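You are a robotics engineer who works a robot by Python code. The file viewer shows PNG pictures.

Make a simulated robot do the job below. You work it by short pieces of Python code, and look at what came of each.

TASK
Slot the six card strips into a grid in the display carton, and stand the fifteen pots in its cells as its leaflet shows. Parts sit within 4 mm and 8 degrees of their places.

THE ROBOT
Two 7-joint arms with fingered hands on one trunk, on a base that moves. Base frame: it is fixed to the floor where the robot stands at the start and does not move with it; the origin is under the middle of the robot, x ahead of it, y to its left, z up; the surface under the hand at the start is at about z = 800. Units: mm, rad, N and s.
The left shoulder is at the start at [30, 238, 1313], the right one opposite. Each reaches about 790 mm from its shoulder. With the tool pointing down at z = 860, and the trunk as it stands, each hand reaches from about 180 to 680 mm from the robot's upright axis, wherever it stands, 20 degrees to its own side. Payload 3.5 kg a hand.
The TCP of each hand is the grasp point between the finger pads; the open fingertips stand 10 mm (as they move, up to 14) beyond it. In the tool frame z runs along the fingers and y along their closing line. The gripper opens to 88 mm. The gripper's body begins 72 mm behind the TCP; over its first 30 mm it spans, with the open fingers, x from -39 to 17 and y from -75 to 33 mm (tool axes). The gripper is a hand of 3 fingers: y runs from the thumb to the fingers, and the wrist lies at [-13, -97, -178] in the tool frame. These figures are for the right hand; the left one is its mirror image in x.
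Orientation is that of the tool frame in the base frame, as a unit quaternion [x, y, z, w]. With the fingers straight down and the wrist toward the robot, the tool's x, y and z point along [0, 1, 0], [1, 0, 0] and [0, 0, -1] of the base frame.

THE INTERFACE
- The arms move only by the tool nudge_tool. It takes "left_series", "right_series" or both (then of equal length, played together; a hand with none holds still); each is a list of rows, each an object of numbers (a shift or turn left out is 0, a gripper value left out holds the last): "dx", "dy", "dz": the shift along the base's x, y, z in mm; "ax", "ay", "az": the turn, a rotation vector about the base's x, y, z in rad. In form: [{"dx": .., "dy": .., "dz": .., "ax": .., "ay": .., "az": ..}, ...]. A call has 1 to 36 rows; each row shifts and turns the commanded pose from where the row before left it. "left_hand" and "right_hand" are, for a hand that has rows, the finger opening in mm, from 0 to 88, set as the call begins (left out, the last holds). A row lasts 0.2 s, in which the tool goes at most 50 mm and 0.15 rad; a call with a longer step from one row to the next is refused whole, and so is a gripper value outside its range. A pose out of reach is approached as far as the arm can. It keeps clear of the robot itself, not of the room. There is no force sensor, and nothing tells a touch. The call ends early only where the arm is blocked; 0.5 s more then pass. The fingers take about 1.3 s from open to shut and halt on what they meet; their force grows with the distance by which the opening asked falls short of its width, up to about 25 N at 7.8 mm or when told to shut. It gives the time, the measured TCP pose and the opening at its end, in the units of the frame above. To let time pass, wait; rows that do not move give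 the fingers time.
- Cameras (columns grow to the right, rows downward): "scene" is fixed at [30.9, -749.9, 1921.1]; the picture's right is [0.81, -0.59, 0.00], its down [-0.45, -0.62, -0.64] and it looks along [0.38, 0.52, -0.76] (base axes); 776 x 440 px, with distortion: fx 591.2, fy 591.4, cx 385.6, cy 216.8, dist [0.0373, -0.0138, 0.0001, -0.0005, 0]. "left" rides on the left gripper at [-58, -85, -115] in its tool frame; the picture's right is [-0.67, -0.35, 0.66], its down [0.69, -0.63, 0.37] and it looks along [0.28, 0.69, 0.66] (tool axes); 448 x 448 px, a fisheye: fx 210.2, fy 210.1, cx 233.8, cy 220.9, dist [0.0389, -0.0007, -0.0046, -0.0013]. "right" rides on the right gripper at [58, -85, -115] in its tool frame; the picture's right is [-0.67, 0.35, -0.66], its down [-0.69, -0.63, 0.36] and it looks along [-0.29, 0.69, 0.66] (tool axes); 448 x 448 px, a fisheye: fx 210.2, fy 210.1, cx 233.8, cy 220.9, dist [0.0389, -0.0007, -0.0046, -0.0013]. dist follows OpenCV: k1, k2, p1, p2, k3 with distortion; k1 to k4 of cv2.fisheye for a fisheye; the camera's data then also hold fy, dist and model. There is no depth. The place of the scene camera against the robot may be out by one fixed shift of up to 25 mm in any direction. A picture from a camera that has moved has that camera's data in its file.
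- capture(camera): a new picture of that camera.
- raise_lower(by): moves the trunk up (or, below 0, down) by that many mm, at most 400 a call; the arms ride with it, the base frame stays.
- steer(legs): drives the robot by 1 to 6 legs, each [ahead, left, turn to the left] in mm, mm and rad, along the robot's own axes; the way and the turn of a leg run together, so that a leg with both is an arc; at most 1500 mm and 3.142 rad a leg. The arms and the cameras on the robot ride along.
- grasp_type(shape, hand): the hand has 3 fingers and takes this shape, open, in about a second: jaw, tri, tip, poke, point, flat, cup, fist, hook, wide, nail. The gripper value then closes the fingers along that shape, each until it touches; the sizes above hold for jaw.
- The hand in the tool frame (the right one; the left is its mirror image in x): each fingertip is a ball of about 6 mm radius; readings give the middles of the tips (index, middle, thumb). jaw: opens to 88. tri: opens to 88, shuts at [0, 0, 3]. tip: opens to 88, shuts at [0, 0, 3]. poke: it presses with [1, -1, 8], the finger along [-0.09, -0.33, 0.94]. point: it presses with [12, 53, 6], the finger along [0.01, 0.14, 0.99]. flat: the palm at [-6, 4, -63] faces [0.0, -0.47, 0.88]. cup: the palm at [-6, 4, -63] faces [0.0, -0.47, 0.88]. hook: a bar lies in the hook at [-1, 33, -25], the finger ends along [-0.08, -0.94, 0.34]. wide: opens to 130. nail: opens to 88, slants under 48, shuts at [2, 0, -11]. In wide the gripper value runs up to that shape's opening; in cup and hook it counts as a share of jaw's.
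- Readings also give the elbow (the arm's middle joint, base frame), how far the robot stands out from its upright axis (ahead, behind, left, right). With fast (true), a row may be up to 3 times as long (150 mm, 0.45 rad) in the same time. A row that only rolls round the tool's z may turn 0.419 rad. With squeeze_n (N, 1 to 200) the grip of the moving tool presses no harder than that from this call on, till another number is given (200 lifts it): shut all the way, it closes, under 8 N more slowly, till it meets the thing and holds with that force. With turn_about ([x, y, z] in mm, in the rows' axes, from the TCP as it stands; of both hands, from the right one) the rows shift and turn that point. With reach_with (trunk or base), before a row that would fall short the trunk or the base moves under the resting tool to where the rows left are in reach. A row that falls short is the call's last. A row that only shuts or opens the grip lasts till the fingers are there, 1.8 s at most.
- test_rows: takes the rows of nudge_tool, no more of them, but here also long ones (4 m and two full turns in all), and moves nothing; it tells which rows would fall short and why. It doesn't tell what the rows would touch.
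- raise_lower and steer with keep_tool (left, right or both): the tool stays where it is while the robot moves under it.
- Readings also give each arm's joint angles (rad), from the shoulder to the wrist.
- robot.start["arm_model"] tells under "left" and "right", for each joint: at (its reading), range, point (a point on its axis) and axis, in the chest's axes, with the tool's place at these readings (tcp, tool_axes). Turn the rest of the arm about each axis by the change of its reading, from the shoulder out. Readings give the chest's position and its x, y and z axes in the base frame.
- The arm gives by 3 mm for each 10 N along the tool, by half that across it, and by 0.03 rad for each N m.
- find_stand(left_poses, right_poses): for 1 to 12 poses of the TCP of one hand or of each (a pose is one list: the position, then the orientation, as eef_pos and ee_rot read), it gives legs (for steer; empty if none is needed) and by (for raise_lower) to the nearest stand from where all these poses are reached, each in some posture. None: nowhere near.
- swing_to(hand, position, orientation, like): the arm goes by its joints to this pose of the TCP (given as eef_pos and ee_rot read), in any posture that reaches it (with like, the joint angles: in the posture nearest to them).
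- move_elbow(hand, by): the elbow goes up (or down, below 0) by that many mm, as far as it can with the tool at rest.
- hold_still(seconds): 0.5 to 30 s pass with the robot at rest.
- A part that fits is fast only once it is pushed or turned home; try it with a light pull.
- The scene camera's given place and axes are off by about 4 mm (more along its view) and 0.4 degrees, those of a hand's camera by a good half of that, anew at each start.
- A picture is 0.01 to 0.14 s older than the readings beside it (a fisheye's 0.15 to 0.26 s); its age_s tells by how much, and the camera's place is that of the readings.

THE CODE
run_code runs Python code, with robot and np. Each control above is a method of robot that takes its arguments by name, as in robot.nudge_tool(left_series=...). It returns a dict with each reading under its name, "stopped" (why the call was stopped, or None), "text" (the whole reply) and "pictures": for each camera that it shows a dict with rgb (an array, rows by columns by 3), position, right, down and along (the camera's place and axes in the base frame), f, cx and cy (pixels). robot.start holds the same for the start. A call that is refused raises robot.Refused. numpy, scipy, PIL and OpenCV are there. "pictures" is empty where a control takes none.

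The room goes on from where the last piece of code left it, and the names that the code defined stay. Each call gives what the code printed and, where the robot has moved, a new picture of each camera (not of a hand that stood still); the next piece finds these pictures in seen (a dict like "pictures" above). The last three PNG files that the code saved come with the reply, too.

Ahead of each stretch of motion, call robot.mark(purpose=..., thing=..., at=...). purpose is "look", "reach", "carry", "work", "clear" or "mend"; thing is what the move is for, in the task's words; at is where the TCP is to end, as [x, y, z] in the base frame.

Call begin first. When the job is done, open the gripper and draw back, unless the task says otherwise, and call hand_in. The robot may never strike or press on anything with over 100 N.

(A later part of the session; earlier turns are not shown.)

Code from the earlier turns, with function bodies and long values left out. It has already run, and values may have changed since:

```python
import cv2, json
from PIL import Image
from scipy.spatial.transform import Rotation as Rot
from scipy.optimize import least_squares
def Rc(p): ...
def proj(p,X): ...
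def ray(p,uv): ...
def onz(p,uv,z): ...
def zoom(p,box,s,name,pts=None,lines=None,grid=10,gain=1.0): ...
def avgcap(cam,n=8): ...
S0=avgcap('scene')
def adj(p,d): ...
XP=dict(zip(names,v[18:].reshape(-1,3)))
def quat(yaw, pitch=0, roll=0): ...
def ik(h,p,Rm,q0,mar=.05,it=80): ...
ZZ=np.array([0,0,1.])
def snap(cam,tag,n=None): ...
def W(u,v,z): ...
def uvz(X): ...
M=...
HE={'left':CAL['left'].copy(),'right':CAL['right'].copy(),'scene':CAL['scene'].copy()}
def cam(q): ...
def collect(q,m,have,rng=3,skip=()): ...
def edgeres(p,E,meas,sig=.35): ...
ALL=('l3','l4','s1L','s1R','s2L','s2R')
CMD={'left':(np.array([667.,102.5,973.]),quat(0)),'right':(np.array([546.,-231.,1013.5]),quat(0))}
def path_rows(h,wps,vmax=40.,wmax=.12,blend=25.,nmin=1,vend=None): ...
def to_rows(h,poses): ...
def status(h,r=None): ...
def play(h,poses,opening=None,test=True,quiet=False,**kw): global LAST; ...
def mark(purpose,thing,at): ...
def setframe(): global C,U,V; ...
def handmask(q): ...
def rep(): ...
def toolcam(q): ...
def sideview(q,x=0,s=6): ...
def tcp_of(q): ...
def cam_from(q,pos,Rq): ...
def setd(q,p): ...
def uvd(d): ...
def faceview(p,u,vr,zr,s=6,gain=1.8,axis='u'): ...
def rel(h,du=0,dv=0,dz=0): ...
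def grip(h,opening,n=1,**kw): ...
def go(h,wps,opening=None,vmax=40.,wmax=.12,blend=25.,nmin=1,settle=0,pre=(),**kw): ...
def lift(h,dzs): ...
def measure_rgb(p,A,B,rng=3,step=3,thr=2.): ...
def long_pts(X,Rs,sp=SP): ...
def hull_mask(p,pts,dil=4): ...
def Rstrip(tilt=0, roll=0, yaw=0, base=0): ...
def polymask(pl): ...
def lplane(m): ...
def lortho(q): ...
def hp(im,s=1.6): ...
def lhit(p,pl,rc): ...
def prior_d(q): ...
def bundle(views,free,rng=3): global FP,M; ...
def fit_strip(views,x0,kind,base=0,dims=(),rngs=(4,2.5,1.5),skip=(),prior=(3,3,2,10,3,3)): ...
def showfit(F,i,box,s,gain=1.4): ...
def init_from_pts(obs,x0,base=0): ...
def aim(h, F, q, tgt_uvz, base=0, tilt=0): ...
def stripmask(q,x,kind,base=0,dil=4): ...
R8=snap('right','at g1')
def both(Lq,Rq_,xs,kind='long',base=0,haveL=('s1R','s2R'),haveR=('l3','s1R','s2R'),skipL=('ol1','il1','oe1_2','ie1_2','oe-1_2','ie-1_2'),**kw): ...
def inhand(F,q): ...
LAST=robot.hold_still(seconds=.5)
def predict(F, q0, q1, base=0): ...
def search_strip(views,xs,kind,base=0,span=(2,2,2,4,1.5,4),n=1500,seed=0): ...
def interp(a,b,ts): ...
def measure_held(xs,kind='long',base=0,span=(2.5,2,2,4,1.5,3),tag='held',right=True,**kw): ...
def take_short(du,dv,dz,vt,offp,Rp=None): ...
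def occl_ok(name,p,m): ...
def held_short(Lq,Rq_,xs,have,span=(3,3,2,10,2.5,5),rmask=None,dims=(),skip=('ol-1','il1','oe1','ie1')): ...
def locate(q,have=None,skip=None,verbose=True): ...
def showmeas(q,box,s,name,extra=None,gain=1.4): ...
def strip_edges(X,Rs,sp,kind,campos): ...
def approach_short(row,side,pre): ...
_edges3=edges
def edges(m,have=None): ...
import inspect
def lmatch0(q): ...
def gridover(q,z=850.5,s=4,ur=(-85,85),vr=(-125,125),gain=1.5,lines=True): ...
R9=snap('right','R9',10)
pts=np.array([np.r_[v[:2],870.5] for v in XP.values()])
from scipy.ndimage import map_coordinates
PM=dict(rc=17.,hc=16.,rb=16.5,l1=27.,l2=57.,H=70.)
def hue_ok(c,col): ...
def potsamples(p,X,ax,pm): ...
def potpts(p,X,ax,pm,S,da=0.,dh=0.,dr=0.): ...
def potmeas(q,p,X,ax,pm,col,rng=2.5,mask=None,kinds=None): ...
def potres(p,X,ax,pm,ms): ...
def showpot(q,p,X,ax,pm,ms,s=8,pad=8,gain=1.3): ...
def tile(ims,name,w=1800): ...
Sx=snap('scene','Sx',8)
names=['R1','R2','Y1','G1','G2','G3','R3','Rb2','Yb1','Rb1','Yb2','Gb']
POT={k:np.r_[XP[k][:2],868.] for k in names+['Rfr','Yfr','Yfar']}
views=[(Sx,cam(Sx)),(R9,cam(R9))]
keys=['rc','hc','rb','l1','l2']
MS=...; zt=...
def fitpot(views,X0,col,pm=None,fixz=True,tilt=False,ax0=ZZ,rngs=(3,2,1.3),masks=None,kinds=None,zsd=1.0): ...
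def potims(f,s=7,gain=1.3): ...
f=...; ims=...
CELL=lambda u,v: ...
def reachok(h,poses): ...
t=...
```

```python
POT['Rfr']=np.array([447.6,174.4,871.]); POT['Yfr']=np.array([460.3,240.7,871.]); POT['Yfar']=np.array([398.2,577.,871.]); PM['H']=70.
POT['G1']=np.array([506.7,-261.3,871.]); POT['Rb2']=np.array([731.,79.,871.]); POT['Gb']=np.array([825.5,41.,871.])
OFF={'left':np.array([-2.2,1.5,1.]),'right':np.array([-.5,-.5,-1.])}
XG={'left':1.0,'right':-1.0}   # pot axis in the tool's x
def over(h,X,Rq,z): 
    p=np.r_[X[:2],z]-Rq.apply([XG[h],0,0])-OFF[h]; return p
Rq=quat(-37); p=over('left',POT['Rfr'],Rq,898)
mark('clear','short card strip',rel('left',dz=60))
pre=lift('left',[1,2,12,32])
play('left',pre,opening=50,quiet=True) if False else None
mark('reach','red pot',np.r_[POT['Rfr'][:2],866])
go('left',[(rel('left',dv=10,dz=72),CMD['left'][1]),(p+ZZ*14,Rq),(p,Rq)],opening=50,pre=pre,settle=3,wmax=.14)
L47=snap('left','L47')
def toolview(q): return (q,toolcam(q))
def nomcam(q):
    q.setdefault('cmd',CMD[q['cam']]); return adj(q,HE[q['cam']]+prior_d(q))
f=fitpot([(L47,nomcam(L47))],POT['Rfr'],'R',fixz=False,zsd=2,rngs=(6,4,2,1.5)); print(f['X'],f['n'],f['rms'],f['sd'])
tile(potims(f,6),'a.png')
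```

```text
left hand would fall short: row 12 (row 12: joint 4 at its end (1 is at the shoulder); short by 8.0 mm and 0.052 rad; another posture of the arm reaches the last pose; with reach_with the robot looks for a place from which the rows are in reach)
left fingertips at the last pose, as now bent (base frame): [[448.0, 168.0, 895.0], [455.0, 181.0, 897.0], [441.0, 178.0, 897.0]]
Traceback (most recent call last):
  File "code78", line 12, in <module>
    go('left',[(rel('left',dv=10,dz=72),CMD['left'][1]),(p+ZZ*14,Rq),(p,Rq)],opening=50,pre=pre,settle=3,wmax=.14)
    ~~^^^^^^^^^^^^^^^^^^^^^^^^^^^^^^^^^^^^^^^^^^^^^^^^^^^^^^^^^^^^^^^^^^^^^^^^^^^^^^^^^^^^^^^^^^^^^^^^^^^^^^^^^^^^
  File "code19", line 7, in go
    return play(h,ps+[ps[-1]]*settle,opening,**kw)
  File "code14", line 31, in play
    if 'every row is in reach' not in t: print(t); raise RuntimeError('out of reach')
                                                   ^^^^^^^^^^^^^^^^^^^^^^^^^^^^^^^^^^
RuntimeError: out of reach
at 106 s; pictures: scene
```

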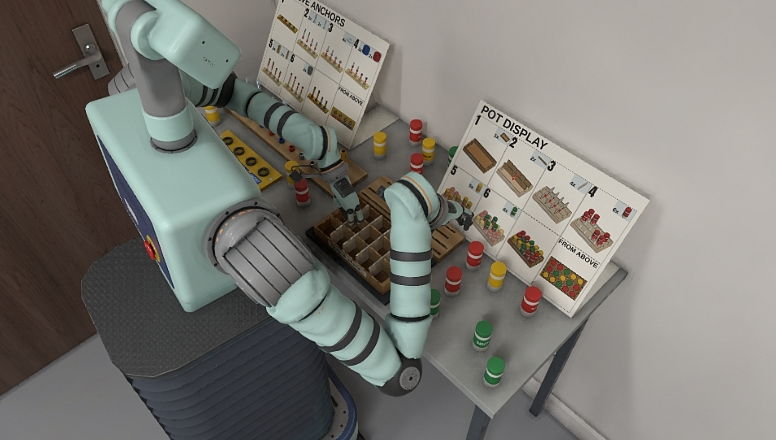

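```python
def chestnow(by=0):
    return np.array(LAST['chest position'])+[0,0,by],np.array(LAST['chest axes']).T
def chk2(h,p,Rq,by=0,q0=None):
    c,Cm=chestnow(by); q0=LAST[h+'_joint angles'] if q0 is None else q0
    q,e,ps=ik(h,Cm.T@(np.array(p)-c),Cm.T@Rq.as_matrix(),q0,mar=.02)
    return q,e,(Cm@ps.T).T+c
print(chk2('left',*CMD['left'])[:2])
def q4(h,xy,z,yaw,pit=0,by=0):
    q,e,ps=chk2(h,np.r_[xy[:2],z],quat(yaw,pit),by); return '%.2f%s'%(q[3],'' if e<1 else '!%d'%e)
for by in (0,40,85):
    print('by',by)
    for k,yaws in (('Rfr',(-37,-60,-80)),('Yfr',(-37,-60,-80)),('Yfar',(-37,0,30)),('Rb2',(-37,)),('Rb1',(-10,10)),('Yb2',(-30,)),('Gb',(-25,))):
        print(' ',k,[(y,[q4('left',POT[k],z,y,0,by) for z in(864,900,950)]) for y in yaws])
    for k in ('Rb1','Yb2','Gb'): print('  pitch12',k,[q4('left',POT[k],z,-20,12,by) for z in(864,900,950)])
    for c in ((44,88),(0,88),(-44,88),(-44,44),(-44,0),(44,-44)):
        print('  L cell',c,[(y,[q4('left',CELL(*c),z,y,0,by) for z in(872,920,950)]) for y in (-37,-80,-127)])
    for k,yaws in (('R1',(0,53)),('R2',(0,53)),('R3',(0,53)),('G1',(20,53)),('G2',(0,53)),('G3',(0,53))):
        print(' ',k,[(y,[q4('right',POT[k],z,y,0,by) for z in(864,900,950)]) for y in yaws])
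    for c in ((0,-88),(-44,-88),(-44,-44),(0,-44),(44,0),(0,44)):
        print('  R cell',c,[(y,[q4('right',CELL(*c),z,y,0,by) for z in(872,920,950)]) for y in (53,)])
```

```text
(array([ 0.73357663,  0.73171039, -1.13983127,  1.95557794,  1.30324313,
       -0.97031499, -0.06383882]), np.float64(0.12542943241237212))
by 0
  Rfr [(-37, ['2.43', '2.49', '2.49!22']), (-60, ['2.34', '2.42', '2.49']), (-80, ['2.24', '2.32', '2.40'])]
  Yfr [(-37, ['2.35', '2.44', '2.49!3']), (-60, ['2.25', '2.33', '2.41']), (-80, ['2.14', '2.21', '2.29'])]
  Yfar [(-37, ['1.48', '1.69!24', '1.62']), (0, ['1.74', '1.87', '1.94']), (30, ['1.93', '1.99', '2.12'])]
  Rb2 [(-37, ['1.29', '1.37', '1.45'])]
  Rb1 [(-10, ['0.97', '1.07', '1.16']), (10, ['0.98', '1.08', '1.17'])]
  Yb2 [(-30, ['0.96', '1.05', '1.15'])]
  Gb [(-25, ['0.32', '0.59', '0.76'])]
  pitch12 Rb1 ['1.10', '1.20', '1.30']
  pitch12 Yb2 ['1.18', '1.27', '1.37']
  pitch12 Gb ['0.80', '0.93', '1.05']
  L cell (44, 88) [(-37, ['2.12', '2.22', '2.26']), (-80, ['1.94', '2.03', '2.07']), (-127, ['1.61', '1.70', '1.74'])]
  L cell (0, 88) [(-37, ['2.25', '2.34', '2.39']), (-80, ['2.09', '2.18', '2.22']), (-127, ['1.79', '1.87', '1.92'])]
  L cell (-44, 88) [(-37, ['2.35', '2.46', '2.49']), (-80, ['2.22', '2.32', '2.37']), (-127, ['1.95', '2.03', '2.08'])]
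  L cell (-44, 44) [(-37, ['2.25', '2.35', '2.40']), (-80, ['2.14', '2.23', '2.28']), (-127, ['1.85', '1.94', '1.98'])]
  L cell (-44, 0) [(-37, ['2.13', '2.22', '2.27']), (-80, ['2.03', '2.12', '2.17']), (-127, ['1.73', '1.82', '1.86'])]
  L cell (44, -44) [(-37, ['1.79', '1.88', '1.92']), (-80, ['1.64', '1.73', '1.77']), (-127, ['1.23', '1.33', '1.38'])]
  R1 [(0, ['1.77', '1.84', '1.92']), (53, ['1.53', '1.60', '1.67'])]
  R2 [(0, ['2.09', '2.16', '2.24']), (53, ['1.86', '1.93', '2.01'])]
  R3 [(0, ['1.56', '1.63', '1.70']), (53, ['1.15', '1.23', '1.31'])]
  G1 [(20, ['2.26', '2.34', '2.42']), (53, ['2.10', '2.17', '2.25'])]
  G2 [(0, ['2.06', '2.14', '2.21']), (53, ['1.75', '1.82', '1.89'])]
  G3 [(0, ['2.00', '2.07', '2.14']), (53, ['1.65', '1.72', '1.78'])]
  R cell (0, -88) [(53, ['2.17', '2.26', '2.31'])]
  R cell (-44, -88) [(53, ['2.31', '2.41', '2.46'])]
  R cell (-44, -44) [(53, ['2.30', '2.41', '2.45'])]
  R cell (0, -44) [(53, ['2.17', '2.26', '2.31'])]
  R cell (44, 0) [(53, ['1.99', '2.08', '2.12'])]
  R cell (0, 44) [(53, ['2.09', '2.18', '2.22'])]
by 40
  Rfr [(-37, ['2.31', '2.42', '2.49!4']), (-60, ['2.23', '2.33', '2.44']), (-80, ['2.14', '2.23', '2.34'])]
  Yfr [(-37, ['2.25', '2.34', '2.46']), (-60, ['2.15', '2.24', '2.34']), (-80, ['2.04', '2.13', '2.23'])]
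  Yfar [(-37, ['1.39', '1.47', '1.68!19']), (0, ['1.68', '1.74', '1.88']), (30, ['1.85', '1.92', '2.01'])]
  Rb2 [(-37, ['1.18', '1.28', '1.39'])]
  Rb1 [(-10, ['0.83', '0.96', '1.09']), (10, ['0.84', '0.97', '1.10'])]
  Yb2 [(-30, ['0.80', '0.94', '1.08'])]
  Gb [(-25, ['0.05!24', '0.20', '0.64'])]
  pitch12 Rb1 ['0.96', '1.09', '1.22']
  pitch12 Yb2 ['1.05', '1.17', '1.30']
  pitch12 Gb ['0.57', '0.78', '0.96']
  L cell (44, 88) [(-37, ['2.03', '2.14', '2.20']), (-80, ['1.85', '1.95', '2.01']), (-127, ['1.51', '1.62', '1.68'])]
  L cell (0, 88) [(-37, ['2.15', '2.26', '2.33']), (-80, ['1.99', '2.10', '2.16']), (-127, ['1.70', '1.80', '1.86'])]
  L cell (-44, 88) [(-37, ['2.24', '2.37', '2.43']), (-80, ['2.12', '2.24', '2.30']), (-127, ['1.85', '1.96', '2.02'])]
  L cell (-44, 44) [(-37, ['2.15', '2.27', '2.33']), (-80, ['2.04', '2.15', '2.21']), (-127, ['1.76', '1.87', '1.92'])]
  L cell (-44, 0) [(-37, ['2.03', '2.15', '2.20']), (-80, ['1.94', '2.05', '2.11']), (-127, ['1.64', '1.75', '1.80'])]
  L cell (44, -44) [(-37, ['1.70', '1.81', '1.86']), (-80, ['1.55', '1.66', '1.71']), (-127, ['1.12', '1.25', '1.31'])]
  R1 [(0, ['1.68', '1.77', '1.86']), (53, ['1.43', '1.52', '1.62'])]
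  R2 [(0, ['1.99', '2.08', '2.18']), (53, ['1.77', '1.86', '1.95'])]
  R3 [(0, ['1.47', '1.55', '1.65']), (53, ['1.03', '1.14', '1.25'])]
  G1 [(20, ['2.15', '2.25', '2.36']), (53, ['2.00', '2.09', '2.19'])]
  G2 [(0, ['1.97', '2.05', '2.15']), (53, ['1.66', '1.74', '1.84'])]
  G3 [(0, ['1.90', '1.99', '2.09']), (53, ['1.56', '1.64', '1.73'])]
  R cell (0, -88) [(53, ['2.08', '2.19', '2.25'])]
  R cell (-44, -88) [(53, ['2.21', '2.33', '2.39'])]
  R cell (-44, -44) [(53, ['2.20', '2.32', '2.39'])]
  R cell (0, -44) [(53, ['2.07', '2.18', '2.24'])]
  R cell (44, 0) [(53, ['1.90', '2.01', '2.06'])]
  R cell (0, 44) [(53, ['2.00', '2.11', '2.16'])]
by 85
  Rfr [(-37, ['2.17', '2.29', '2.43']), (-60, ['2.10', '2.21', '2.34']), (-80, ['2.01', '2.11', '2.24'])]
  Yfr [(-37, ['2.11', '2.22', '2.36']), (-60, ['2.01', '2.12', '2.25']), (-80, ['1.92', '2.02', '2.14'])]
  Yfar [(-37, ['1.27', '1.37', '1.48']), (0, ['1.57', '1.66', '1.74']), (30, ['1.73', '1.83', '1.93'])]
  Rb2 [(-37, ['1.01', '1.15', '1.29'])]
  Rb1 [(-10, ['0.56', '0.78', '0.98']), (10, ['0.58', '0.80', '0.99'])]
  Yb2 [(-30, ['0.52', '0.76', '0.96'])]
  Gb [(-25, ['0.05!54', '0.08!30', '0.34'])]
  pitch12 Rb1 ['0.73', '0.92', '1.10']
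  pitch12 Yb2 ['0.84', '1.01', '1.18']
  pitch12 Gb ['0.20!9', '0.50', '0.80']
  L cell (44, 88) [(-37, ['1.90', '2.04', '2.11']), (-80, ['1.72', '1.85', '1.92']), (-127, ['1.38', '1.52', '1.59'])]
  L cell (0, 88) [(-37, ['2.02', '2.15', '2.23']), (-80, ['1.87', '2.00', '2.07']), (-127, ['1.57', '1.70', '1.77'])]
  L cell (-44, 88) [(-37, ['2.11', '2.25', '2.33']), (-80, ['1.99', '2.13', '2.20']), (-127, ['1.73', '1.86', '1.93'])]
  L cell (-44, 44) [(-37, ['2.02', '2.16', '2.23']), (-80, ['1.92', '2.05', '2.12']), (-127, ['1.63', '1.77', '1.84'])]
  L cell (-44, 0) [(-37, ['1.91', '2.04', '2.11']), (-80, ['1.82', '1.95', '2.02']), (-127, ['1.51', '1.65', '1.72'])]
  L cell (44, -44) [(-37, ['1.58', '1.71', '1.78']), (-80, ['1.42', '1.56', '1.63']), (-127, ['0.95', '1.13', '1.22'])]
  R1 [(0, ['1.56', '1.66', '1.78']), (53, ['1.30', '1.41', '1.53'])]
  R2 [(0, ['1.86', '1.97', '2.09']), (53, ['1.65', '1.75', '1.87'])]
  R3 [(0, ['1.33', '1.44', '1.56']), (53, ['0.85', '1.00', '1.15'])]
  G1 [(20, ['2.02', '2.13', '2.26']), (53, ['1.87', '1.98', '2.10'])]
  G2 [(0, ['1.84', '1.94', '2.06']), (53, ['1.53', '1.64', '1.75'])]
  G3 [(0, ['1.78', '1.88', '2.00']), (53, ['1.43', '1.53', '1.65'])]
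  R cell (0, -88) [(53, ['1.95', '2.08', '2.16'])]
  R cell (-44, -88) [(53, ['2.08', '2.22', '2.29'])]
  R cell (-44, -44) [(53, ['2.08', '2.21', '2.29'])]
  R cell (0, -44) [(53, ['1.95', '2.08', '2.15'])]
  R cell (44, 0) [(53, ['1.78', '1.91', '1.97'])]
  R cell (0, 44) [(53, ['1.88', '2.01', '2.07'])]
at 106 s; pictures: none, as the robot has not moved
```

```python
Rq=quat(-70); p=over('left',POT['Rfr'],Rq,898)
mark('reach','red pot',np.r_[POT['Rfr'][:2],866])
go('left',[(rel('left',dv=10,dz=72),CMD['left'][1]),(p+ZZ*14,Rq),(p,Rq)],opening=50,pre=lift('left',[1,2,12,32]),settle=3,wmax=.14)
L47=snap('left','L47')
def nomcam(q):
    q.setdefault('cmd',CMD[q['cam']]); return adj(q,HE[q['cam']]+prior_d(q))
f=fitpot([(L47,nomcam(L47))],POT['Rfr'],'R',fixz=False,zsd=2,rngs=(6,4,2,1.5)); print(f['X'],f['n'],f['rms'],f['sd'])
tile(potims(f,6),'a.png')
```

```text
left cmd [448.9 172.6 897. ] read-cmd [-2.3  0.9  1.1] rot [-0.09 -0.13  0.04] gap 49.9 tips [[-5.0, 30.7, 4.3], [9.3, 31.0, 3.3], [-0.2, -32.1, 2.5]] q [0.529, 1.321, -0.969, 2.389, 1.3, -0.853, 0.166] elbow [294.9, 519.4, 1147.4] chest [146.8, -0.4, 1219.9] t 109.5  
[447.6 174.4 871. ] [0] 0.0 [1.5e+01 1.5e+01 2.0e+00 1.0e-04 1.0e-04]
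at 110 s; pictures: scene, left, a.png
```

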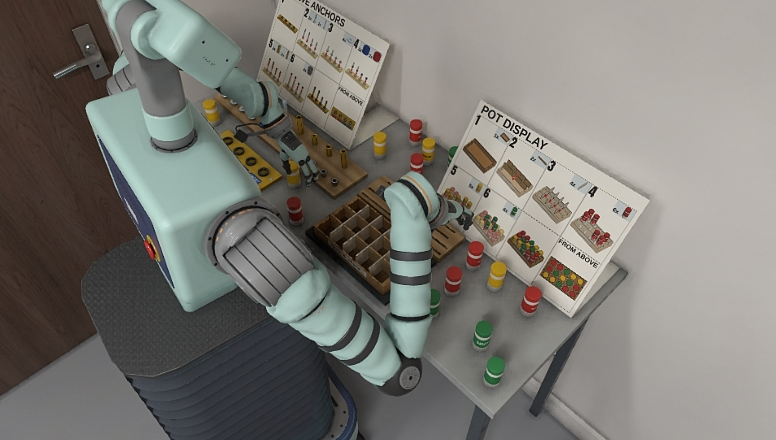

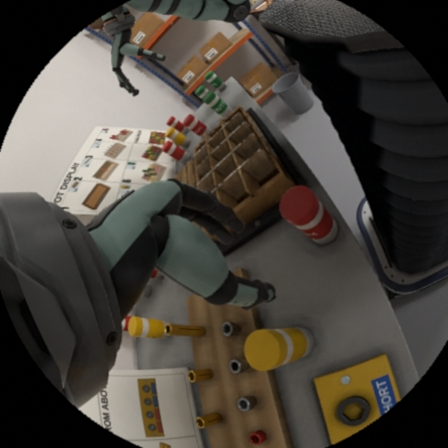

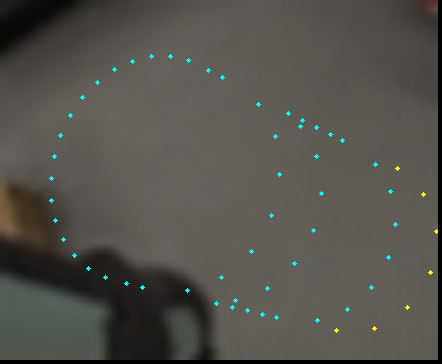

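```python
Sy=snap('scene','Sy',8)
d=np.abs(Sy['f32']-Sx['f32']).max(2); Image.fromarray(np.clip(d*4,0,255).astype(np.uint8)).resize((1552,880)).save('b.png')
X0=onz(cam(Sy),(294,202),871); print(X0)
f=fitpot([(Sy,cam(Sy))],X0,'R',rngs=(4,3,2,1.3)); print('scene',f['X'].round(1),f['n'],f['rms'],uvz(f['X']))
g=fitpot([(L47,nomcam(L47))],f['X'],'R',fixz=False,zsd=2,rngs=(6,4,2,1.5)); print('hand',g['X'].round(1),g['n'],g['rms'],g['sd'])
h=fitpot([(L47,nomcam(L47))],POT['Yfr'],'Y',fixz=False,zsd=2,rngs=(6,4,2,1.5)); print('Yfr hand',h['X'].round(1),h['n'],h['rms'],h['sd'])
tile(potims(f,7)+potims(g,6)+potims(h,6)+[gridover(Sy,s=3)],'a.png')
for k in POT:
    if k=='Rfr': continue
    ff=fitpot([(Sy,cam(Sy))],POT[k],k[0],rngs=(2,1.3)); print(k,(ff['X']-POT[k]).round(1),ff['n'],end='; ')
print()
for y in(-70,-82,-95,-110,-127): print(y,[q4('left',f['X'],z,y) for z in(864,900,930,950)])
```

```text
[404.37667754 129.90793861 871.        ]
scene [403.6 132.3 871. ] [46] 0.1879079915199234 [-70.42187519 183.92437624 871.00053881]
hand [404.6 134.3 873.5] [42] 0.30666182760095645 [1.50172731e-01 3.42001327e-01 4.93462180e-01 9.99939168e-05
 1.00027610e-04]
Yfr hand [460.5 240.9 872.7] [43] 0.2986162562539039 [3.05345491e-01 8.42119770e-02 4.52044429e-01 1.00066693e-04
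 9.99788831e-05]
R1 [0.7 0.2 0. ] [44]; R2 [0.6 0.1 0. ] [44]; Y1 [0.8 0.2 0. ] [44]; G1 [ 0.4 -0.   0. ] [25]; G2 [1.1 0.3 0. ] [45]; G3 [1.1 0.5 0. ] [44]; R3 [-0.   0.1  0. ] [45]; Rb2 [0.2 0.4 0. ] [38]; Yb1 [ 0.4  1.1 -0. ] [46]; Rb1 [ 0.8  1.  -0. ] [46]; Yb2 [0.8 0.9 0. ] [45]; Gb [0.9 0.7 0. ] [18]; Yfr [ 0.  -0.2  0. ] [35]; Yfar [-0.1  0.  -0. ] [47]; 
-70 ['2.43', '2.49', '2.49!10', '2.49!18']
-82 ['2.37', '2.46', '2.49', '2.49!4']
-95 ['2.31', '2.39', '2.45', '2.48']
-110 ['2.23', '2.31', '2.37', '2.40']
-127 ['2.15', '2.23', '2.28', '2.31']
at 110 s; pictures: b.png, a.png
```

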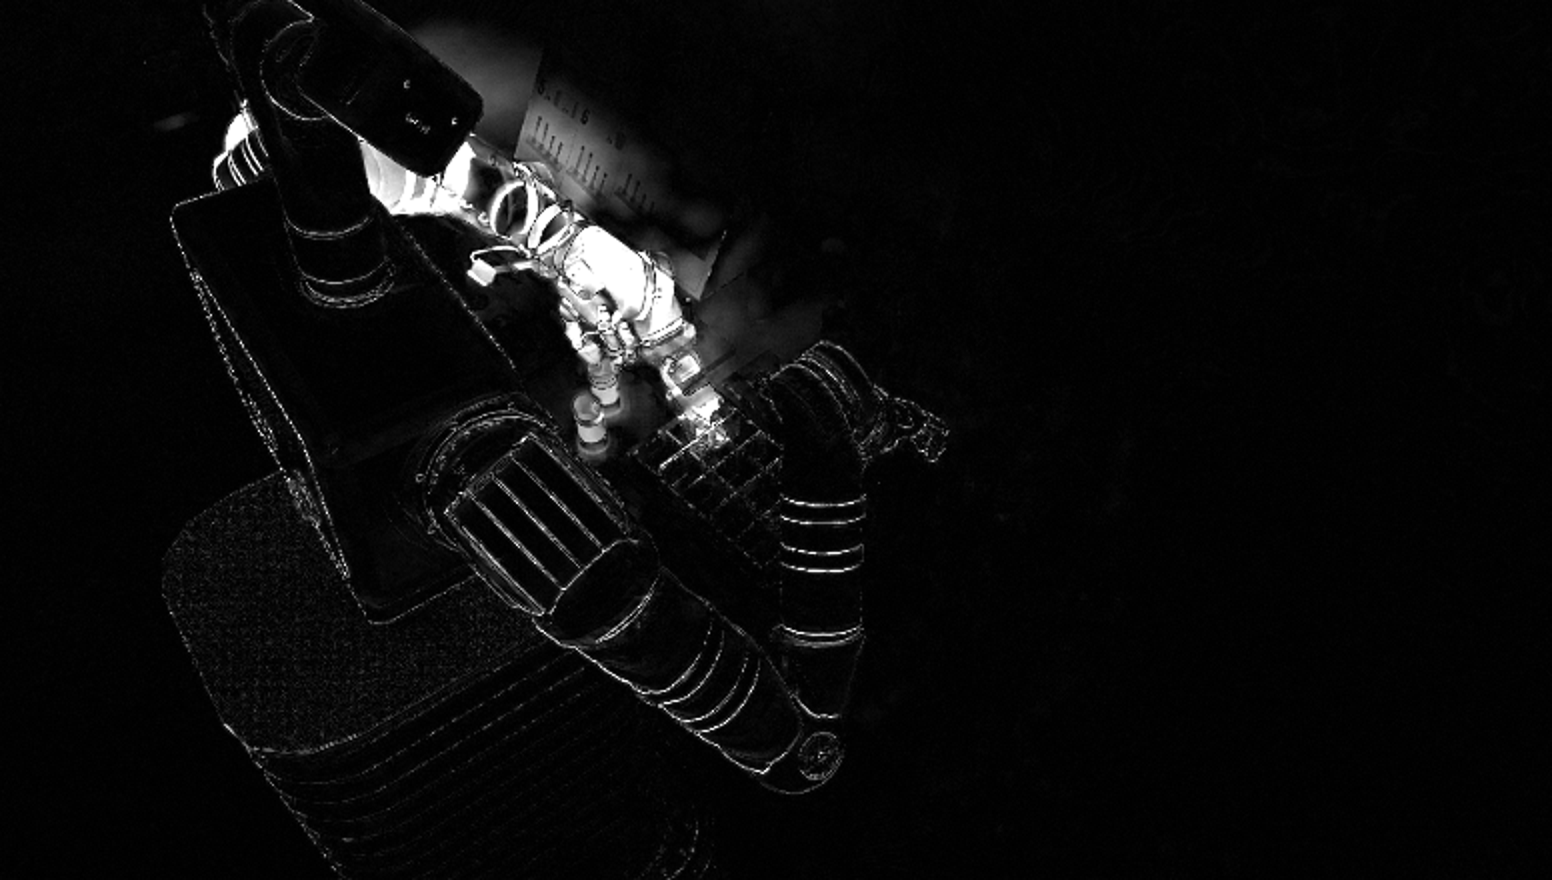

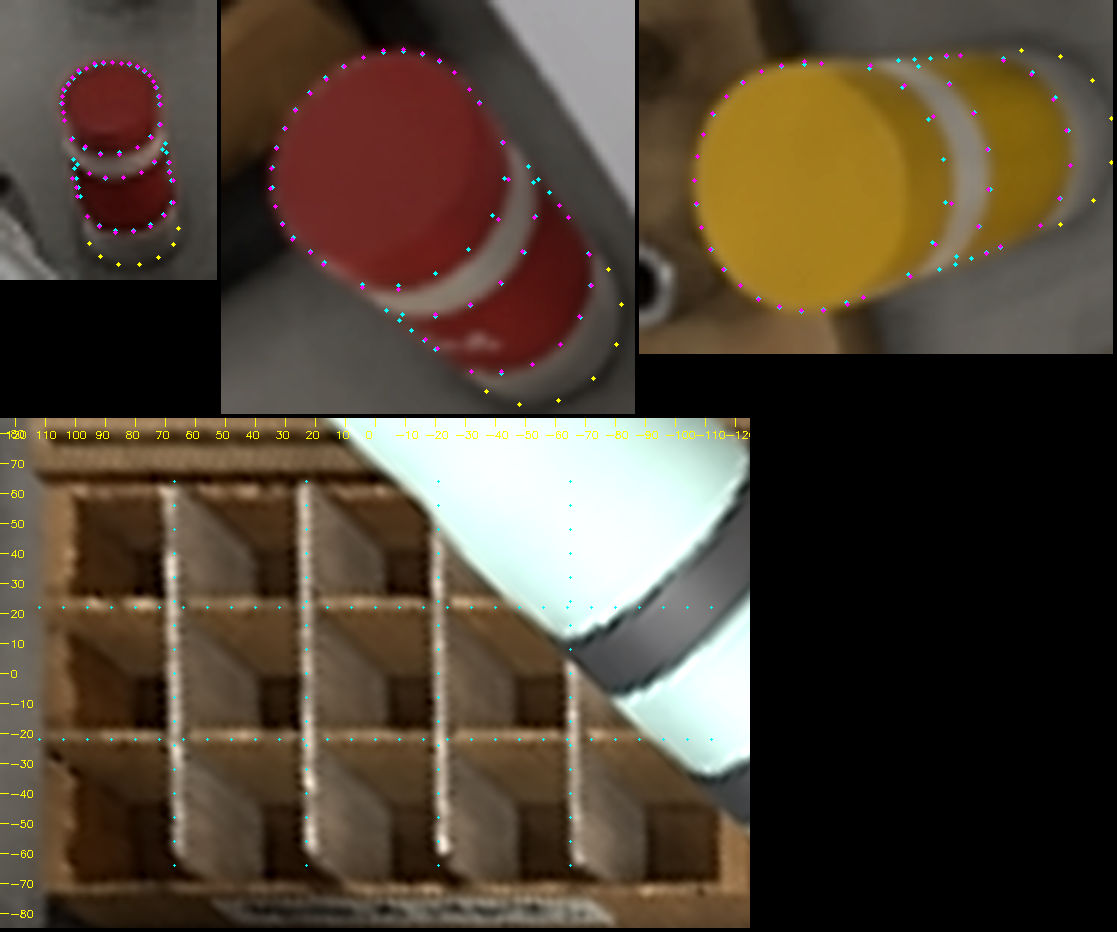

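```python
POT['Rfr']=f['X'].copy()
# refit the pot shape with the close views
pv=nomcam(L47); items=[('Rfr',g['X'].copy()),('Yfr',h['X'].copy())]; PM['hc']=12
for rng in(3,2,1.5):
    MS=[potmeas(L47,pv,X,ZZ,PM,k[0],rng) for k,X in items]; MSs=[potmeas(Sy,cam(Sy),POT[k],ZZ,PM,k[0],1.5,kinds=('top','ls','cs')) for k,X in items]
    def ff(x):
        pm=dict(PM); pm.update(zip(keys,x[:5]))
        return np.r_[np.concatenate([potres(pv,np.r_[x[6+2*i:8+2*i],x[5]],ZZ,pm,MS[i]) for i in(0,1)])/.3,(x[6:8]-POT['Rfr'][:2])/.7,(x[8:10]-POT['Yfr'][:2])/.7,(x[5]-871)/.7]
    s=least_squares(ff,np.r_[[PM[k] for k in keys],items[0][1][2],items[0][1][:2],items[1][1][:2]],loss='soft_l1')
    PM.update(zip(keys,map(float,s.x[:5]))); items=[(k,np.r_[s.x[6+2*i:8+2*i],s.x[5]]) for i,(k,X) in enumerate(items)]
    print({k:round(v,2) for k,v in PM.items()},[X.round(1) for k,X in items],np.sqrt(np.mean(s.fun**2))*.3)
tile([showpot(L47,pv,X,ZZ,PM,ms,s=9,gain=1.6) for (k,X),ms in zip(items,MS)],'a.png')
Rq=quat(-105); p=over('left',POT['Rfr'],Rq,895)
mark('mend','red pot',np.r_[POT['Rfr'][:2],866])
go('left',[(p,Rq)],settle=3,wmax=.14)
L48=snap('left','L48')
g=fitpot([(L48,nomcam(L48))],POT['Rfr'],'R',fixz=False,zsd=2,rngs=(6,4,2,1.5)); print('hand',g['X'].round(1),g['n'],g['rms'],g['sd'])
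tile(potims(g,6),'b.png')
```

```text
{'rc': 16.3, 'hc': 11.52, 'rb': 15.95, 'l1': 23.07, 'l2': 51.41, 'H': 70.0} [array([405.2, 132.8, 871.3]), array([461.4, 240.9, 871.3])] 0.20170654591420678
{'rc': 16.31, 'hc': 11.5, 'rb': 15.96, 'l1': 23.04, 'l2': 51.29, 'H': 70.0} [array([405.2, 132.9, 871.3]), array([461.4, 241. , 871.3])] 0.19943797430742496
{'rc': 16.3, 'hc': 11.53, 'rb': 15.96, 'l1': 23.06, 'l2': 51.3, 'H': 70.0} [array([405.2, 132.8, 871.3]), array([461.4, 241. , 871.3])] 0.20135321184676044
left cmd [404.8 131.  894. ] read-cmd [-2.9  1.6  2.8] rot [-0.03 -0.23  0.3 ] gap 49.9 tips [[-5.0, 30.7, 4.3], [9.3, 31.0, 3.3], [-0.2, -32.1, 2.5]] q [0.724, 1.18, -1.136, 2.349, 1.695, -1.028, -0.4] elbow [342.1, 487.3, 1129.9] chest [146.9, -0.5, 1219.9] t 111.4  
hand [403.9 132.1 871.2] [39] 0.19580317629694205 [1.28850628e-01 3.13330310e-01 4.78629850e-01 9.99891204e-05
 9.99921905e-05]
at 111 s; pictures: scene, left, a.png, b.png
```

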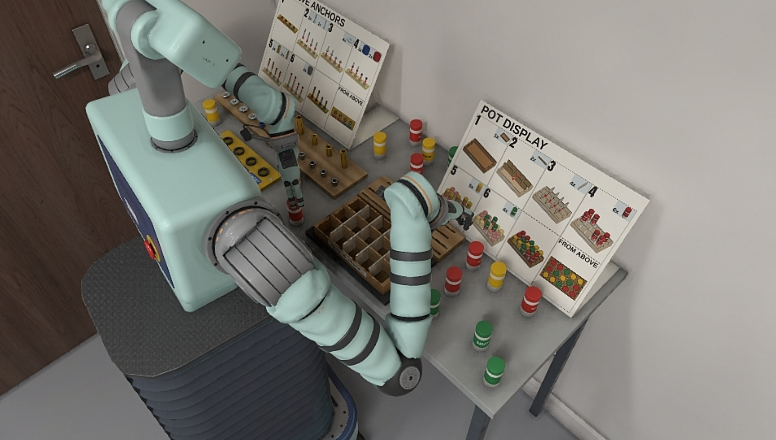

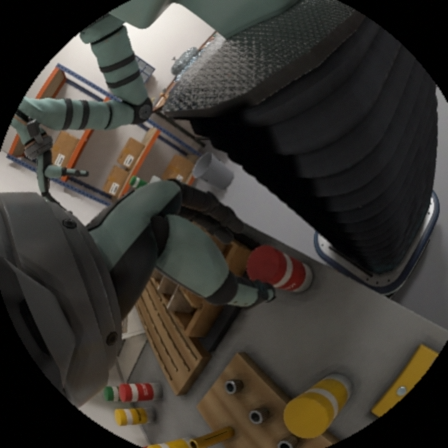

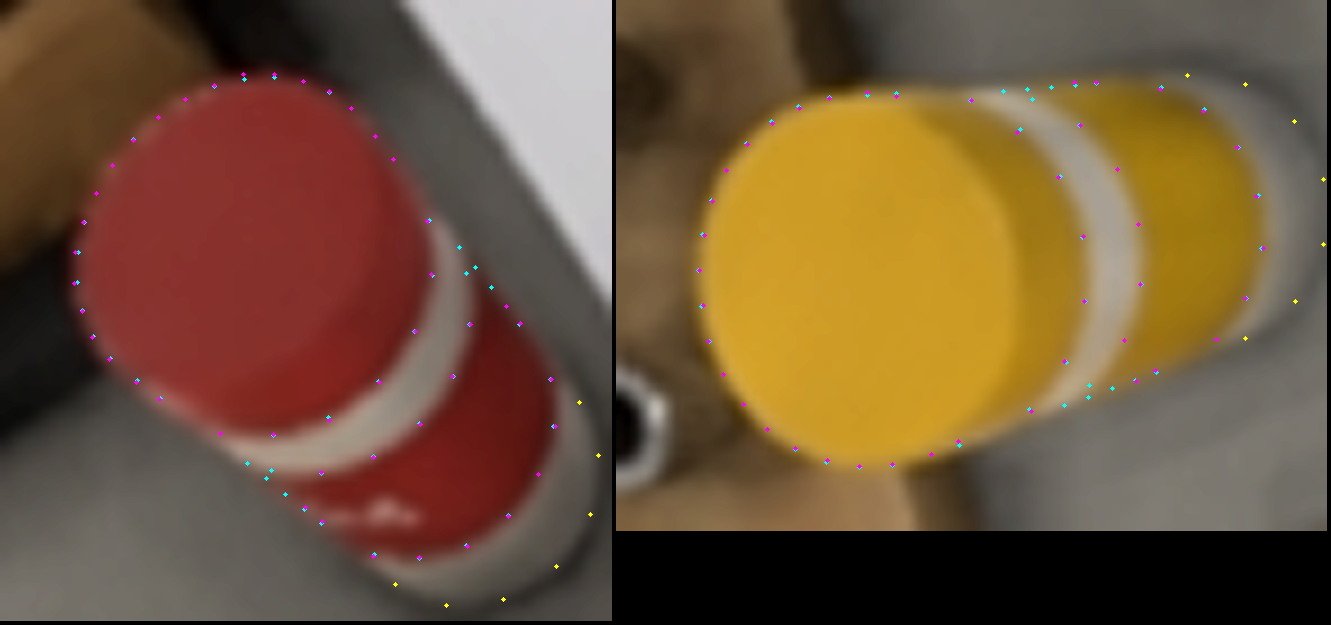

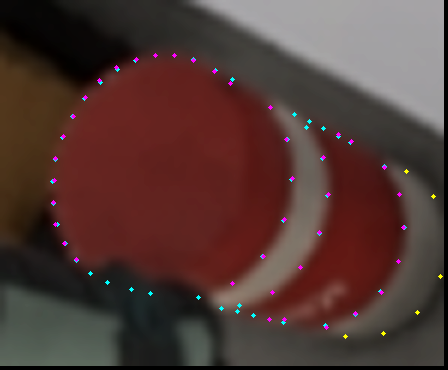

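```python
XG={'left':1.8,'right':-1.8}; DEP=5.
def nomtcp(q):
    p=nomcam(q); t=toolcam(q); Rt=Rc(p).T@Rc(t); return p['position']-Rt@t['position'],Rot.from_matrix(Rt)
def pickpose(h,q,X):
    pos,Rv=nomtcp(q); want=X-ZZ*DEP-Rv.apply([XG[h],0,0])
    print('pot in tool',Rv.inv().apply(X-pos).round(2)); return q['cmd'][0]+(want-pos)
p=pickpose('left',L48,g['X']); print(p,CMD['left'][0])
Rq=CMD['left'][1]; p0=CMD['left'][0]
mark('reach','red pot',p)
play('left',[(np.r_[p0[:2]+(p-p0)[:2]*a,p0[2]+(p-p0)[2]*b],Rq) for a,b in((.7,.3),(1,.75),(1,1))],quiet=True)
grip('left',0,squeeze_n=8)
L49=snap('left','L49')
def inhandfit(q,col,X0=None,ax0=None):
    h=q['cam']; t=toolcam(q); X0=np.array([XG[h],0,-DEP]) if X0 is None else X0; ax0=np.array([0,0,-1.]) if ax0 is None else ax0
    return fitpot([(q,t)],X0,col,fixz=False,zsd=2,tilt=True,ax0=ax0,rngs=(5,3,2,1.5))
hf=inhandfit(L49,'R'); print(hf['X'].round(2),np.degrees(hf['ax'][:2]).round(2),hf['n'],hf['rms'],hf['sd'].round(3))
tile(potims(hf,8,1.6),'a.png')
```

```text
pot in tool [ 0.3  -0.26 24.46]
[403.58712864 131.62390961 864.53096164] [404.81397096 131.01989324 894.        ]
left cmd [403.6 131.6 864.5] read-cmd [-3.1  1.2  2.8] rot [ 0.1  -0.13  0.18] gap 27.5 tips [[-5.4, 17.2, 1.9], [9.2, 19.0, 2.9], [0.4, -21.9, 1.5]] q [0.67, 1.138, -1.164, 2.288, 1.639, -1.002, -0.456] elbow [334.4, 484.1, 1114.9] chest [147.6, -0.2, 1220.0] t 114.1  
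[ 2.68 -1.39 -5.17] [ 0.39 -0.02] [29] 0.1755079694291855 [0.264 0.595 0.634 0.006 0.009]
at 114 s; pictures: scene, left, a.png
```

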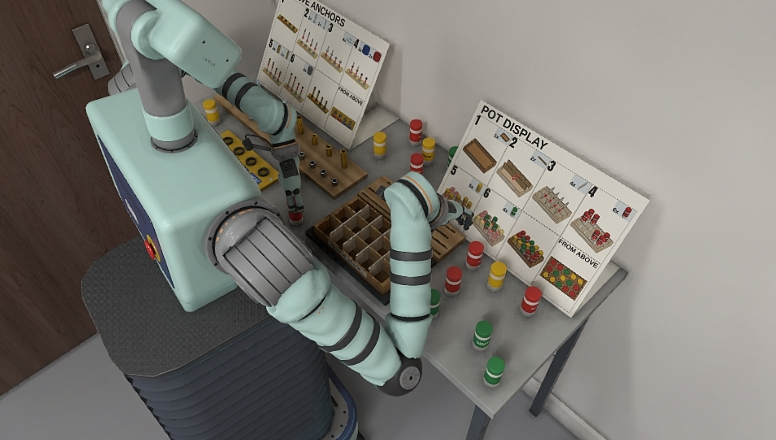

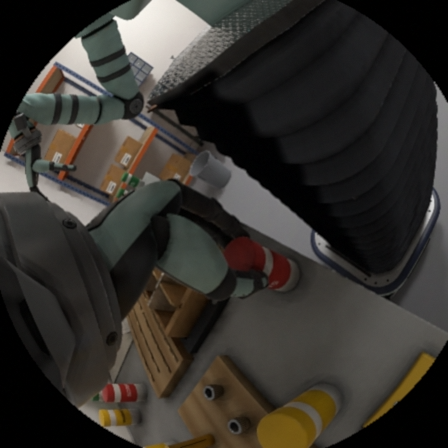

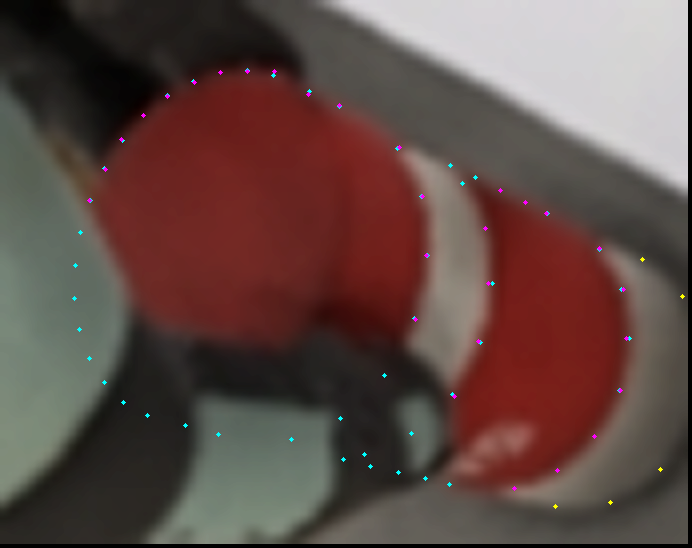

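```python
HF={'left':hf}
def cellpos(u,v): return W(u,v+.6,0)[:2]
def carrypose(h,cell,Rq,zb):
    # commanded TCP that puts the pot's foot over the cell at height zb
    f=HF[h]; foot=f['X']-f['ax']*PM['H']
    return np.r_[cellpos(*cell),zb]-Rq.apply(foot)-OFF[h]
OFF['left']=np.array([-2.4,1.3,1.8])
Rq=quat(-70); p=carrypose('left',(0,88),Rq,858)
mark('carry','red pot',carrypose('left',(0,88),Rq,808))
p0=CMD['left'][0]
go('left',[(np.r_[p0[:2],p[2]+6],CMD['left'][1]),(p+ZZ*6,Rq),(p,Rq)],settle=3,wmax=.14,vmax=36,blend=18)
L50=snap('left','L50')
hf=inhandfit(L50,'R',HF['left']['X']); print(hf['X'].round(2),np.degrees(hf['ax'][:2]).round(2),hf['n'],hf['rms'],hf['sd'].round(3))
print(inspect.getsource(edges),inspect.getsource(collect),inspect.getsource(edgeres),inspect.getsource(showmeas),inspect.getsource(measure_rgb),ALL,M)
zoom(L50,(130,110,400,380),4,'a.png',gain=1.5)
```

```text
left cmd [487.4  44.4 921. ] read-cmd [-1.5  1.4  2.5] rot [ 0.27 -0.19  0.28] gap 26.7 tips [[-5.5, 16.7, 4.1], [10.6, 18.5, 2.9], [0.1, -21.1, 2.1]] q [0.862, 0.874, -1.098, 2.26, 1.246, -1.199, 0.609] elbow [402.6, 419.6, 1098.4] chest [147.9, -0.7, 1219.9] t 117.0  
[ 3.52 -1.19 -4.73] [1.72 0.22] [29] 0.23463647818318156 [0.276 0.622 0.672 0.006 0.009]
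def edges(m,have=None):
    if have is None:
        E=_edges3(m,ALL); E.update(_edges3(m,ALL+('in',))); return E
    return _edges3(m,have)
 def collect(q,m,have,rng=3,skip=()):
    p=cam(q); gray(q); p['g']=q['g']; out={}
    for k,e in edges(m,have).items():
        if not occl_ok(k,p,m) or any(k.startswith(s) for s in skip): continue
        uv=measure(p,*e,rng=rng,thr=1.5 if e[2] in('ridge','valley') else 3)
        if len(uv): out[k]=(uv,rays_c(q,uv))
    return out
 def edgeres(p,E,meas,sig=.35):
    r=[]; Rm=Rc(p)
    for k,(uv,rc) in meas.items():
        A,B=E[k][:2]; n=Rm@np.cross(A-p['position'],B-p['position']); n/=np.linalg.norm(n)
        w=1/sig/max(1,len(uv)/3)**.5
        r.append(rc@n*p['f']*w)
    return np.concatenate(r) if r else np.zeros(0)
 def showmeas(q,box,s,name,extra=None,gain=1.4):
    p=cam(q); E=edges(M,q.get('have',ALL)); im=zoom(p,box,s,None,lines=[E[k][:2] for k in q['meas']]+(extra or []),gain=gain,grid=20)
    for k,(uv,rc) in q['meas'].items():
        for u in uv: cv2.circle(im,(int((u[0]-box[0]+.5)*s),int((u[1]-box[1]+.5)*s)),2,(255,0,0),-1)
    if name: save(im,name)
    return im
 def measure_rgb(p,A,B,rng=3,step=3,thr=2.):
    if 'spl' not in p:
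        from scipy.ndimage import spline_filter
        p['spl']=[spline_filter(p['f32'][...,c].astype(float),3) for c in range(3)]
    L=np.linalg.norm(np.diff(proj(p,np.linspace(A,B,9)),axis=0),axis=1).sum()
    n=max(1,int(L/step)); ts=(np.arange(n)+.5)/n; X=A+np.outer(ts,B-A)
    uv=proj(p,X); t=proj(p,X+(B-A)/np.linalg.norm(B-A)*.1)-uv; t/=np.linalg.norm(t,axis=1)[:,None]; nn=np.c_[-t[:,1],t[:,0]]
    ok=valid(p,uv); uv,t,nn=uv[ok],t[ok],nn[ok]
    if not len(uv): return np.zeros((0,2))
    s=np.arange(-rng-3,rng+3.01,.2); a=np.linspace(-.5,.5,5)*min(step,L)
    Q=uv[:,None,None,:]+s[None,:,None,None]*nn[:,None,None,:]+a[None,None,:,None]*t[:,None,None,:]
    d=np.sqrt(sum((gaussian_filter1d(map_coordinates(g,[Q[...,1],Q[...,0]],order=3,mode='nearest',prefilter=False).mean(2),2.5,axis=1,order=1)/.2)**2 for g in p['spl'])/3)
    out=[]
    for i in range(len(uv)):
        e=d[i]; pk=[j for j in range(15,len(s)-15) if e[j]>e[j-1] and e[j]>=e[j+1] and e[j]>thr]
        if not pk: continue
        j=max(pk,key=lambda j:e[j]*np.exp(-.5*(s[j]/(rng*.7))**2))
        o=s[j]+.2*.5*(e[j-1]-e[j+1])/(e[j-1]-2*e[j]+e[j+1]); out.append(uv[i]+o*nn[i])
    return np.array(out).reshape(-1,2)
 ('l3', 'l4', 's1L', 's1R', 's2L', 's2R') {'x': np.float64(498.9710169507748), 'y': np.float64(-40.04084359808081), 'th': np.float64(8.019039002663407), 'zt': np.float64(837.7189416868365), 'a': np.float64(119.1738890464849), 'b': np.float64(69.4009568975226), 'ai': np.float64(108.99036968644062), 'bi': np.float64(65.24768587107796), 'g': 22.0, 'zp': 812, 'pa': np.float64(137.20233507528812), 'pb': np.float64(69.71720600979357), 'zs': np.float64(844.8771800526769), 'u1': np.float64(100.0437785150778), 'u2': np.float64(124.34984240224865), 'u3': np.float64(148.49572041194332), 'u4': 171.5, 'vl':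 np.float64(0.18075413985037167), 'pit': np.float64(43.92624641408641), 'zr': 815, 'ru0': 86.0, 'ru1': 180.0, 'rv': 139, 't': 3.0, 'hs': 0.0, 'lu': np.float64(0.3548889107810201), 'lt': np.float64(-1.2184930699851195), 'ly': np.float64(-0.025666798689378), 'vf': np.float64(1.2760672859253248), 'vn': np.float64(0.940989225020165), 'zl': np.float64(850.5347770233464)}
at 117 s; pictures: scene, left, a.png
```

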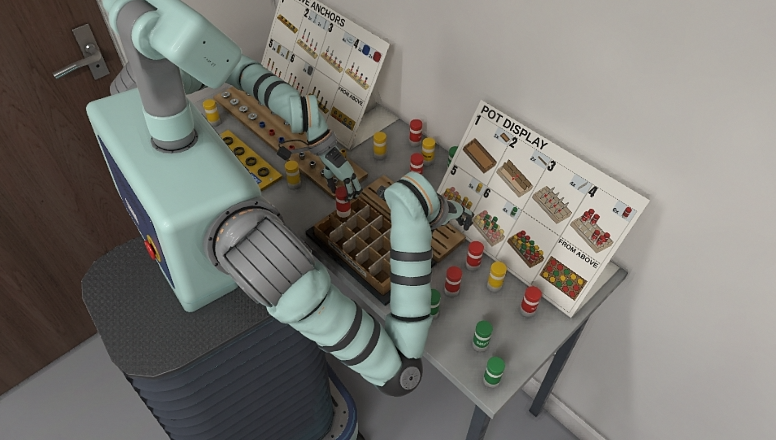

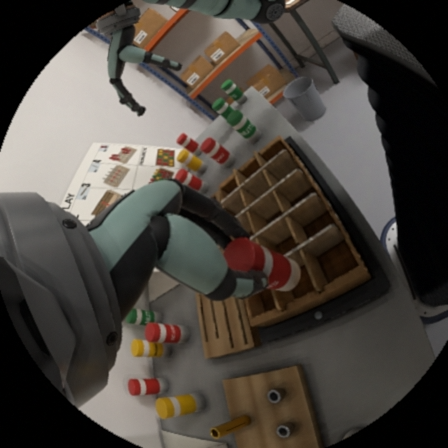

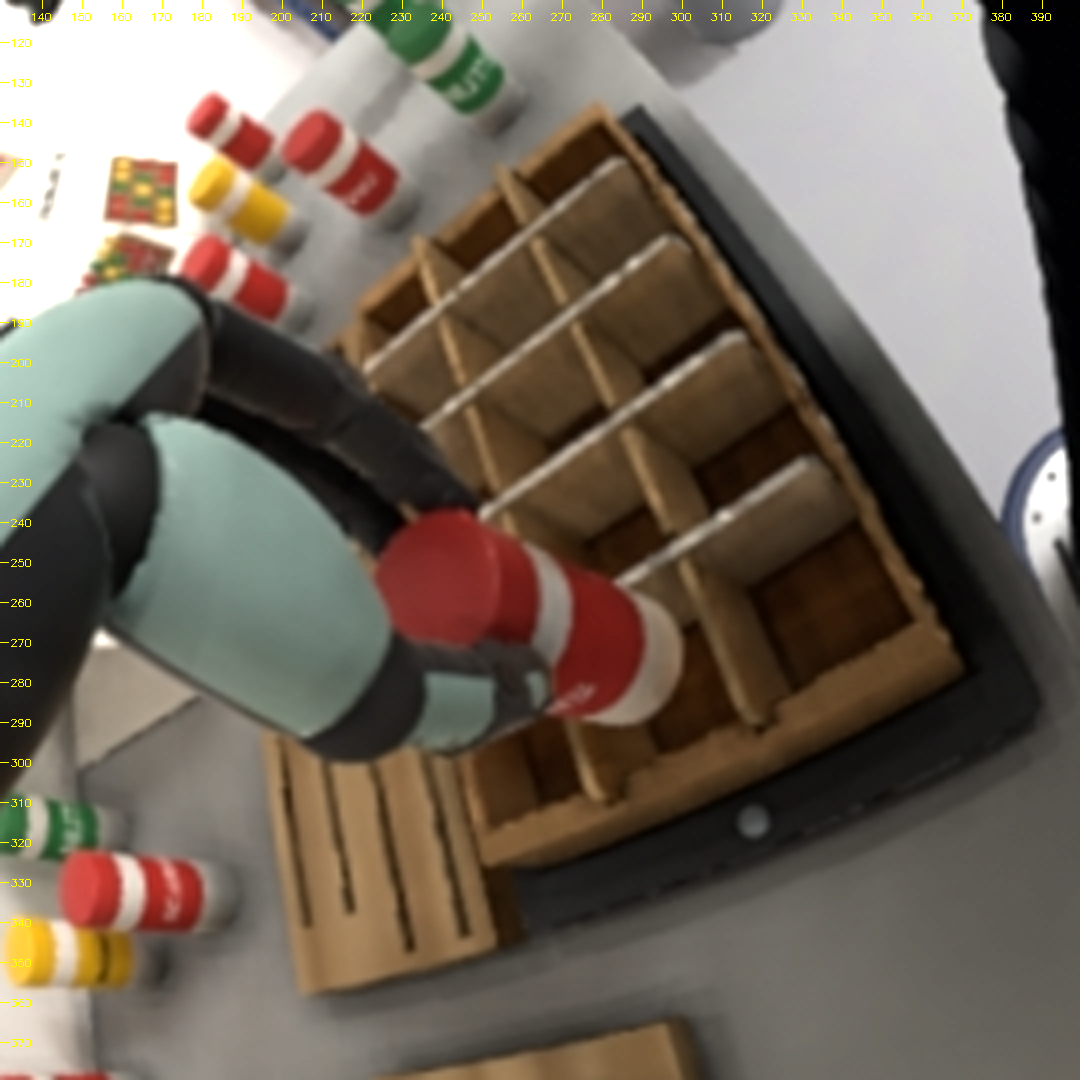

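```python
PLACED={}
HP=np.array([(0,185),(90,200),(130,178),(180,172),(215,190),(250,225),(275,270),(278,300),(250,312),(210,305),(158,272),(128,320),(112,400),(60,420),(0,400)])
def handmask(q):
    m=np.zeros((448,448),np.uint8); P=HP.copy()
    if q['cam']=='right': P[:,0]=467-P[:,0]
    cv2.fillPoly(m,[P],1); return m.astype(bool)
def cylmask(p,X,ax,dil=4,H=None,r=None):
    H=H or PM['H']; r=r or PM['rc']; e1=np.cross(ax,[0.3,1,0.1]); e1/=np.linalg.norm(e1); e2=np.cross(ax,e1); t=np.linspace(0,2*np.pi,20)
    pts=np.concatenate([X-ax*hh+r*(np.outer(np.cos(t),e1)+np.outer(np.sin(t),e2)) for hh in(0,H/2,H)])
    u=proj(p,pts); m=np.zeros(p['rgb'].shape[:2],np.uint8); cv2.fillConvexPoly(m,cv2.convexHull(u.round().astype(np.int32)),1)
    if dil: m=cv2.dilate(m,cv2.getStructuringElement(cv2.MORPH_ELLIPSE,(2*dil+1,2*dil+1)))
    return m.astype(bool)
HAVE=('in','c-1.5','c-0.5','c0.5','c1.5')
def locate2(q,held=None,skip=('ol-1','il1'),verbose=True):
    q.setdefault('cmd',CMD[q['cam']]); p=nomcam(q); m=handmask(q)
    if held is not None: m|=cylmask(toolcam(q),held['X'],held['ax'],6)
    for X in PLACED.values(): m|=cylmask(p,X,ZZ,5,H=42)
    for k,X in POT.items(): m|=cylmask(p,X,ZZ,5)
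    q['mask']=m; return locate(q,have=HAVE,skip=skip,verbose=verbose)
def heldworld(q,f):
    pos,Rv=q['vis']; X=pos+Rv.apply(f['X']); ax=Rv.apply(f['ax']); return X,ax
POT.pop('Rfr')
locate2(L50,hf); X,ax=heldworld(L50,hf); print('top',uvz(X).round(1),'foot',uvz(X-ax*70).round(1),list(L50['meas']))
showmeas(L50,(180,110,400,380),4,'a.png')
Sz=snap('scene','Sz',6); fs=fitpot([(Sz,cam(Sz))],X,'R',ax0=ax,rngs=(2,1.3)); print('scene top',uvz(fs['X']).round(1),fs['n'],fs['rms']); tile(potims(fs),'b.png')
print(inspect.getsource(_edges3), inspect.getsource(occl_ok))
```

```text
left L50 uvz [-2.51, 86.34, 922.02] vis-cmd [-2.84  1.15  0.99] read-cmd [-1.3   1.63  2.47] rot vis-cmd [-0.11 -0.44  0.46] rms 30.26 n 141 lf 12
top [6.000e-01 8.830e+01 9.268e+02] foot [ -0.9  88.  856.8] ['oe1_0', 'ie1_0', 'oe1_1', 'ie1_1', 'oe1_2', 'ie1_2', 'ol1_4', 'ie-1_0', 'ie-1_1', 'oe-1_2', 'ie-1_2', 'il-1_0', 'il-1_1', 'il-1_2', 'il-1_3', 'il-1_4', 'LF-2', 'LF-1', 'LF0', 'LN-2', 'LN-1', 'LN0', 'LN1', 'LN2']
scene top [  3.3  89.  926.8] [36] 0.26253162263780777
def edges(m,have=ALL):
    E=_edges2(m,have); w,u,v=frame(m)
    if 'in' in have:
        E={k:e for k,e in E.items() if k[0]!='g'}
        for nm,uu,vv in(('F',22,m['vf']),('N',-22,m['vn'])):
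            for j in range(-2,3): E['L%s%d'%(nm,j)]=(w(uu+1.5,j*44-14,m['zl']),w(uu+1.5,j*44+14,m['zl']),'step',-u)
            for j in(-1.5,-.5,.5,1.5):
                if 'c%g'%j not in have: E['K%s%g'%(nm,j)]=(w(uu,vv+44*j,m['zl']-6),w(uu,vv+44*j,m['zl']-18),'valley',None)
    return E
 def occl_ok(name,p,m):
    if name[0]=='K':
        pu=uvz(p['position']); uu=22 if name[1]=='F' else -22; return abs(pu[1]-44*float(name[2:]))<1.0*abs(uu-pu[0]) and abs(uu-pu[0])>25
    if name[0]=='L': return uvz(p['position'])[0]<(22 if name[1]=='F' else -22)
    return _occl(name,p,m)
at 117 s; pictures: a.png, b.png
```

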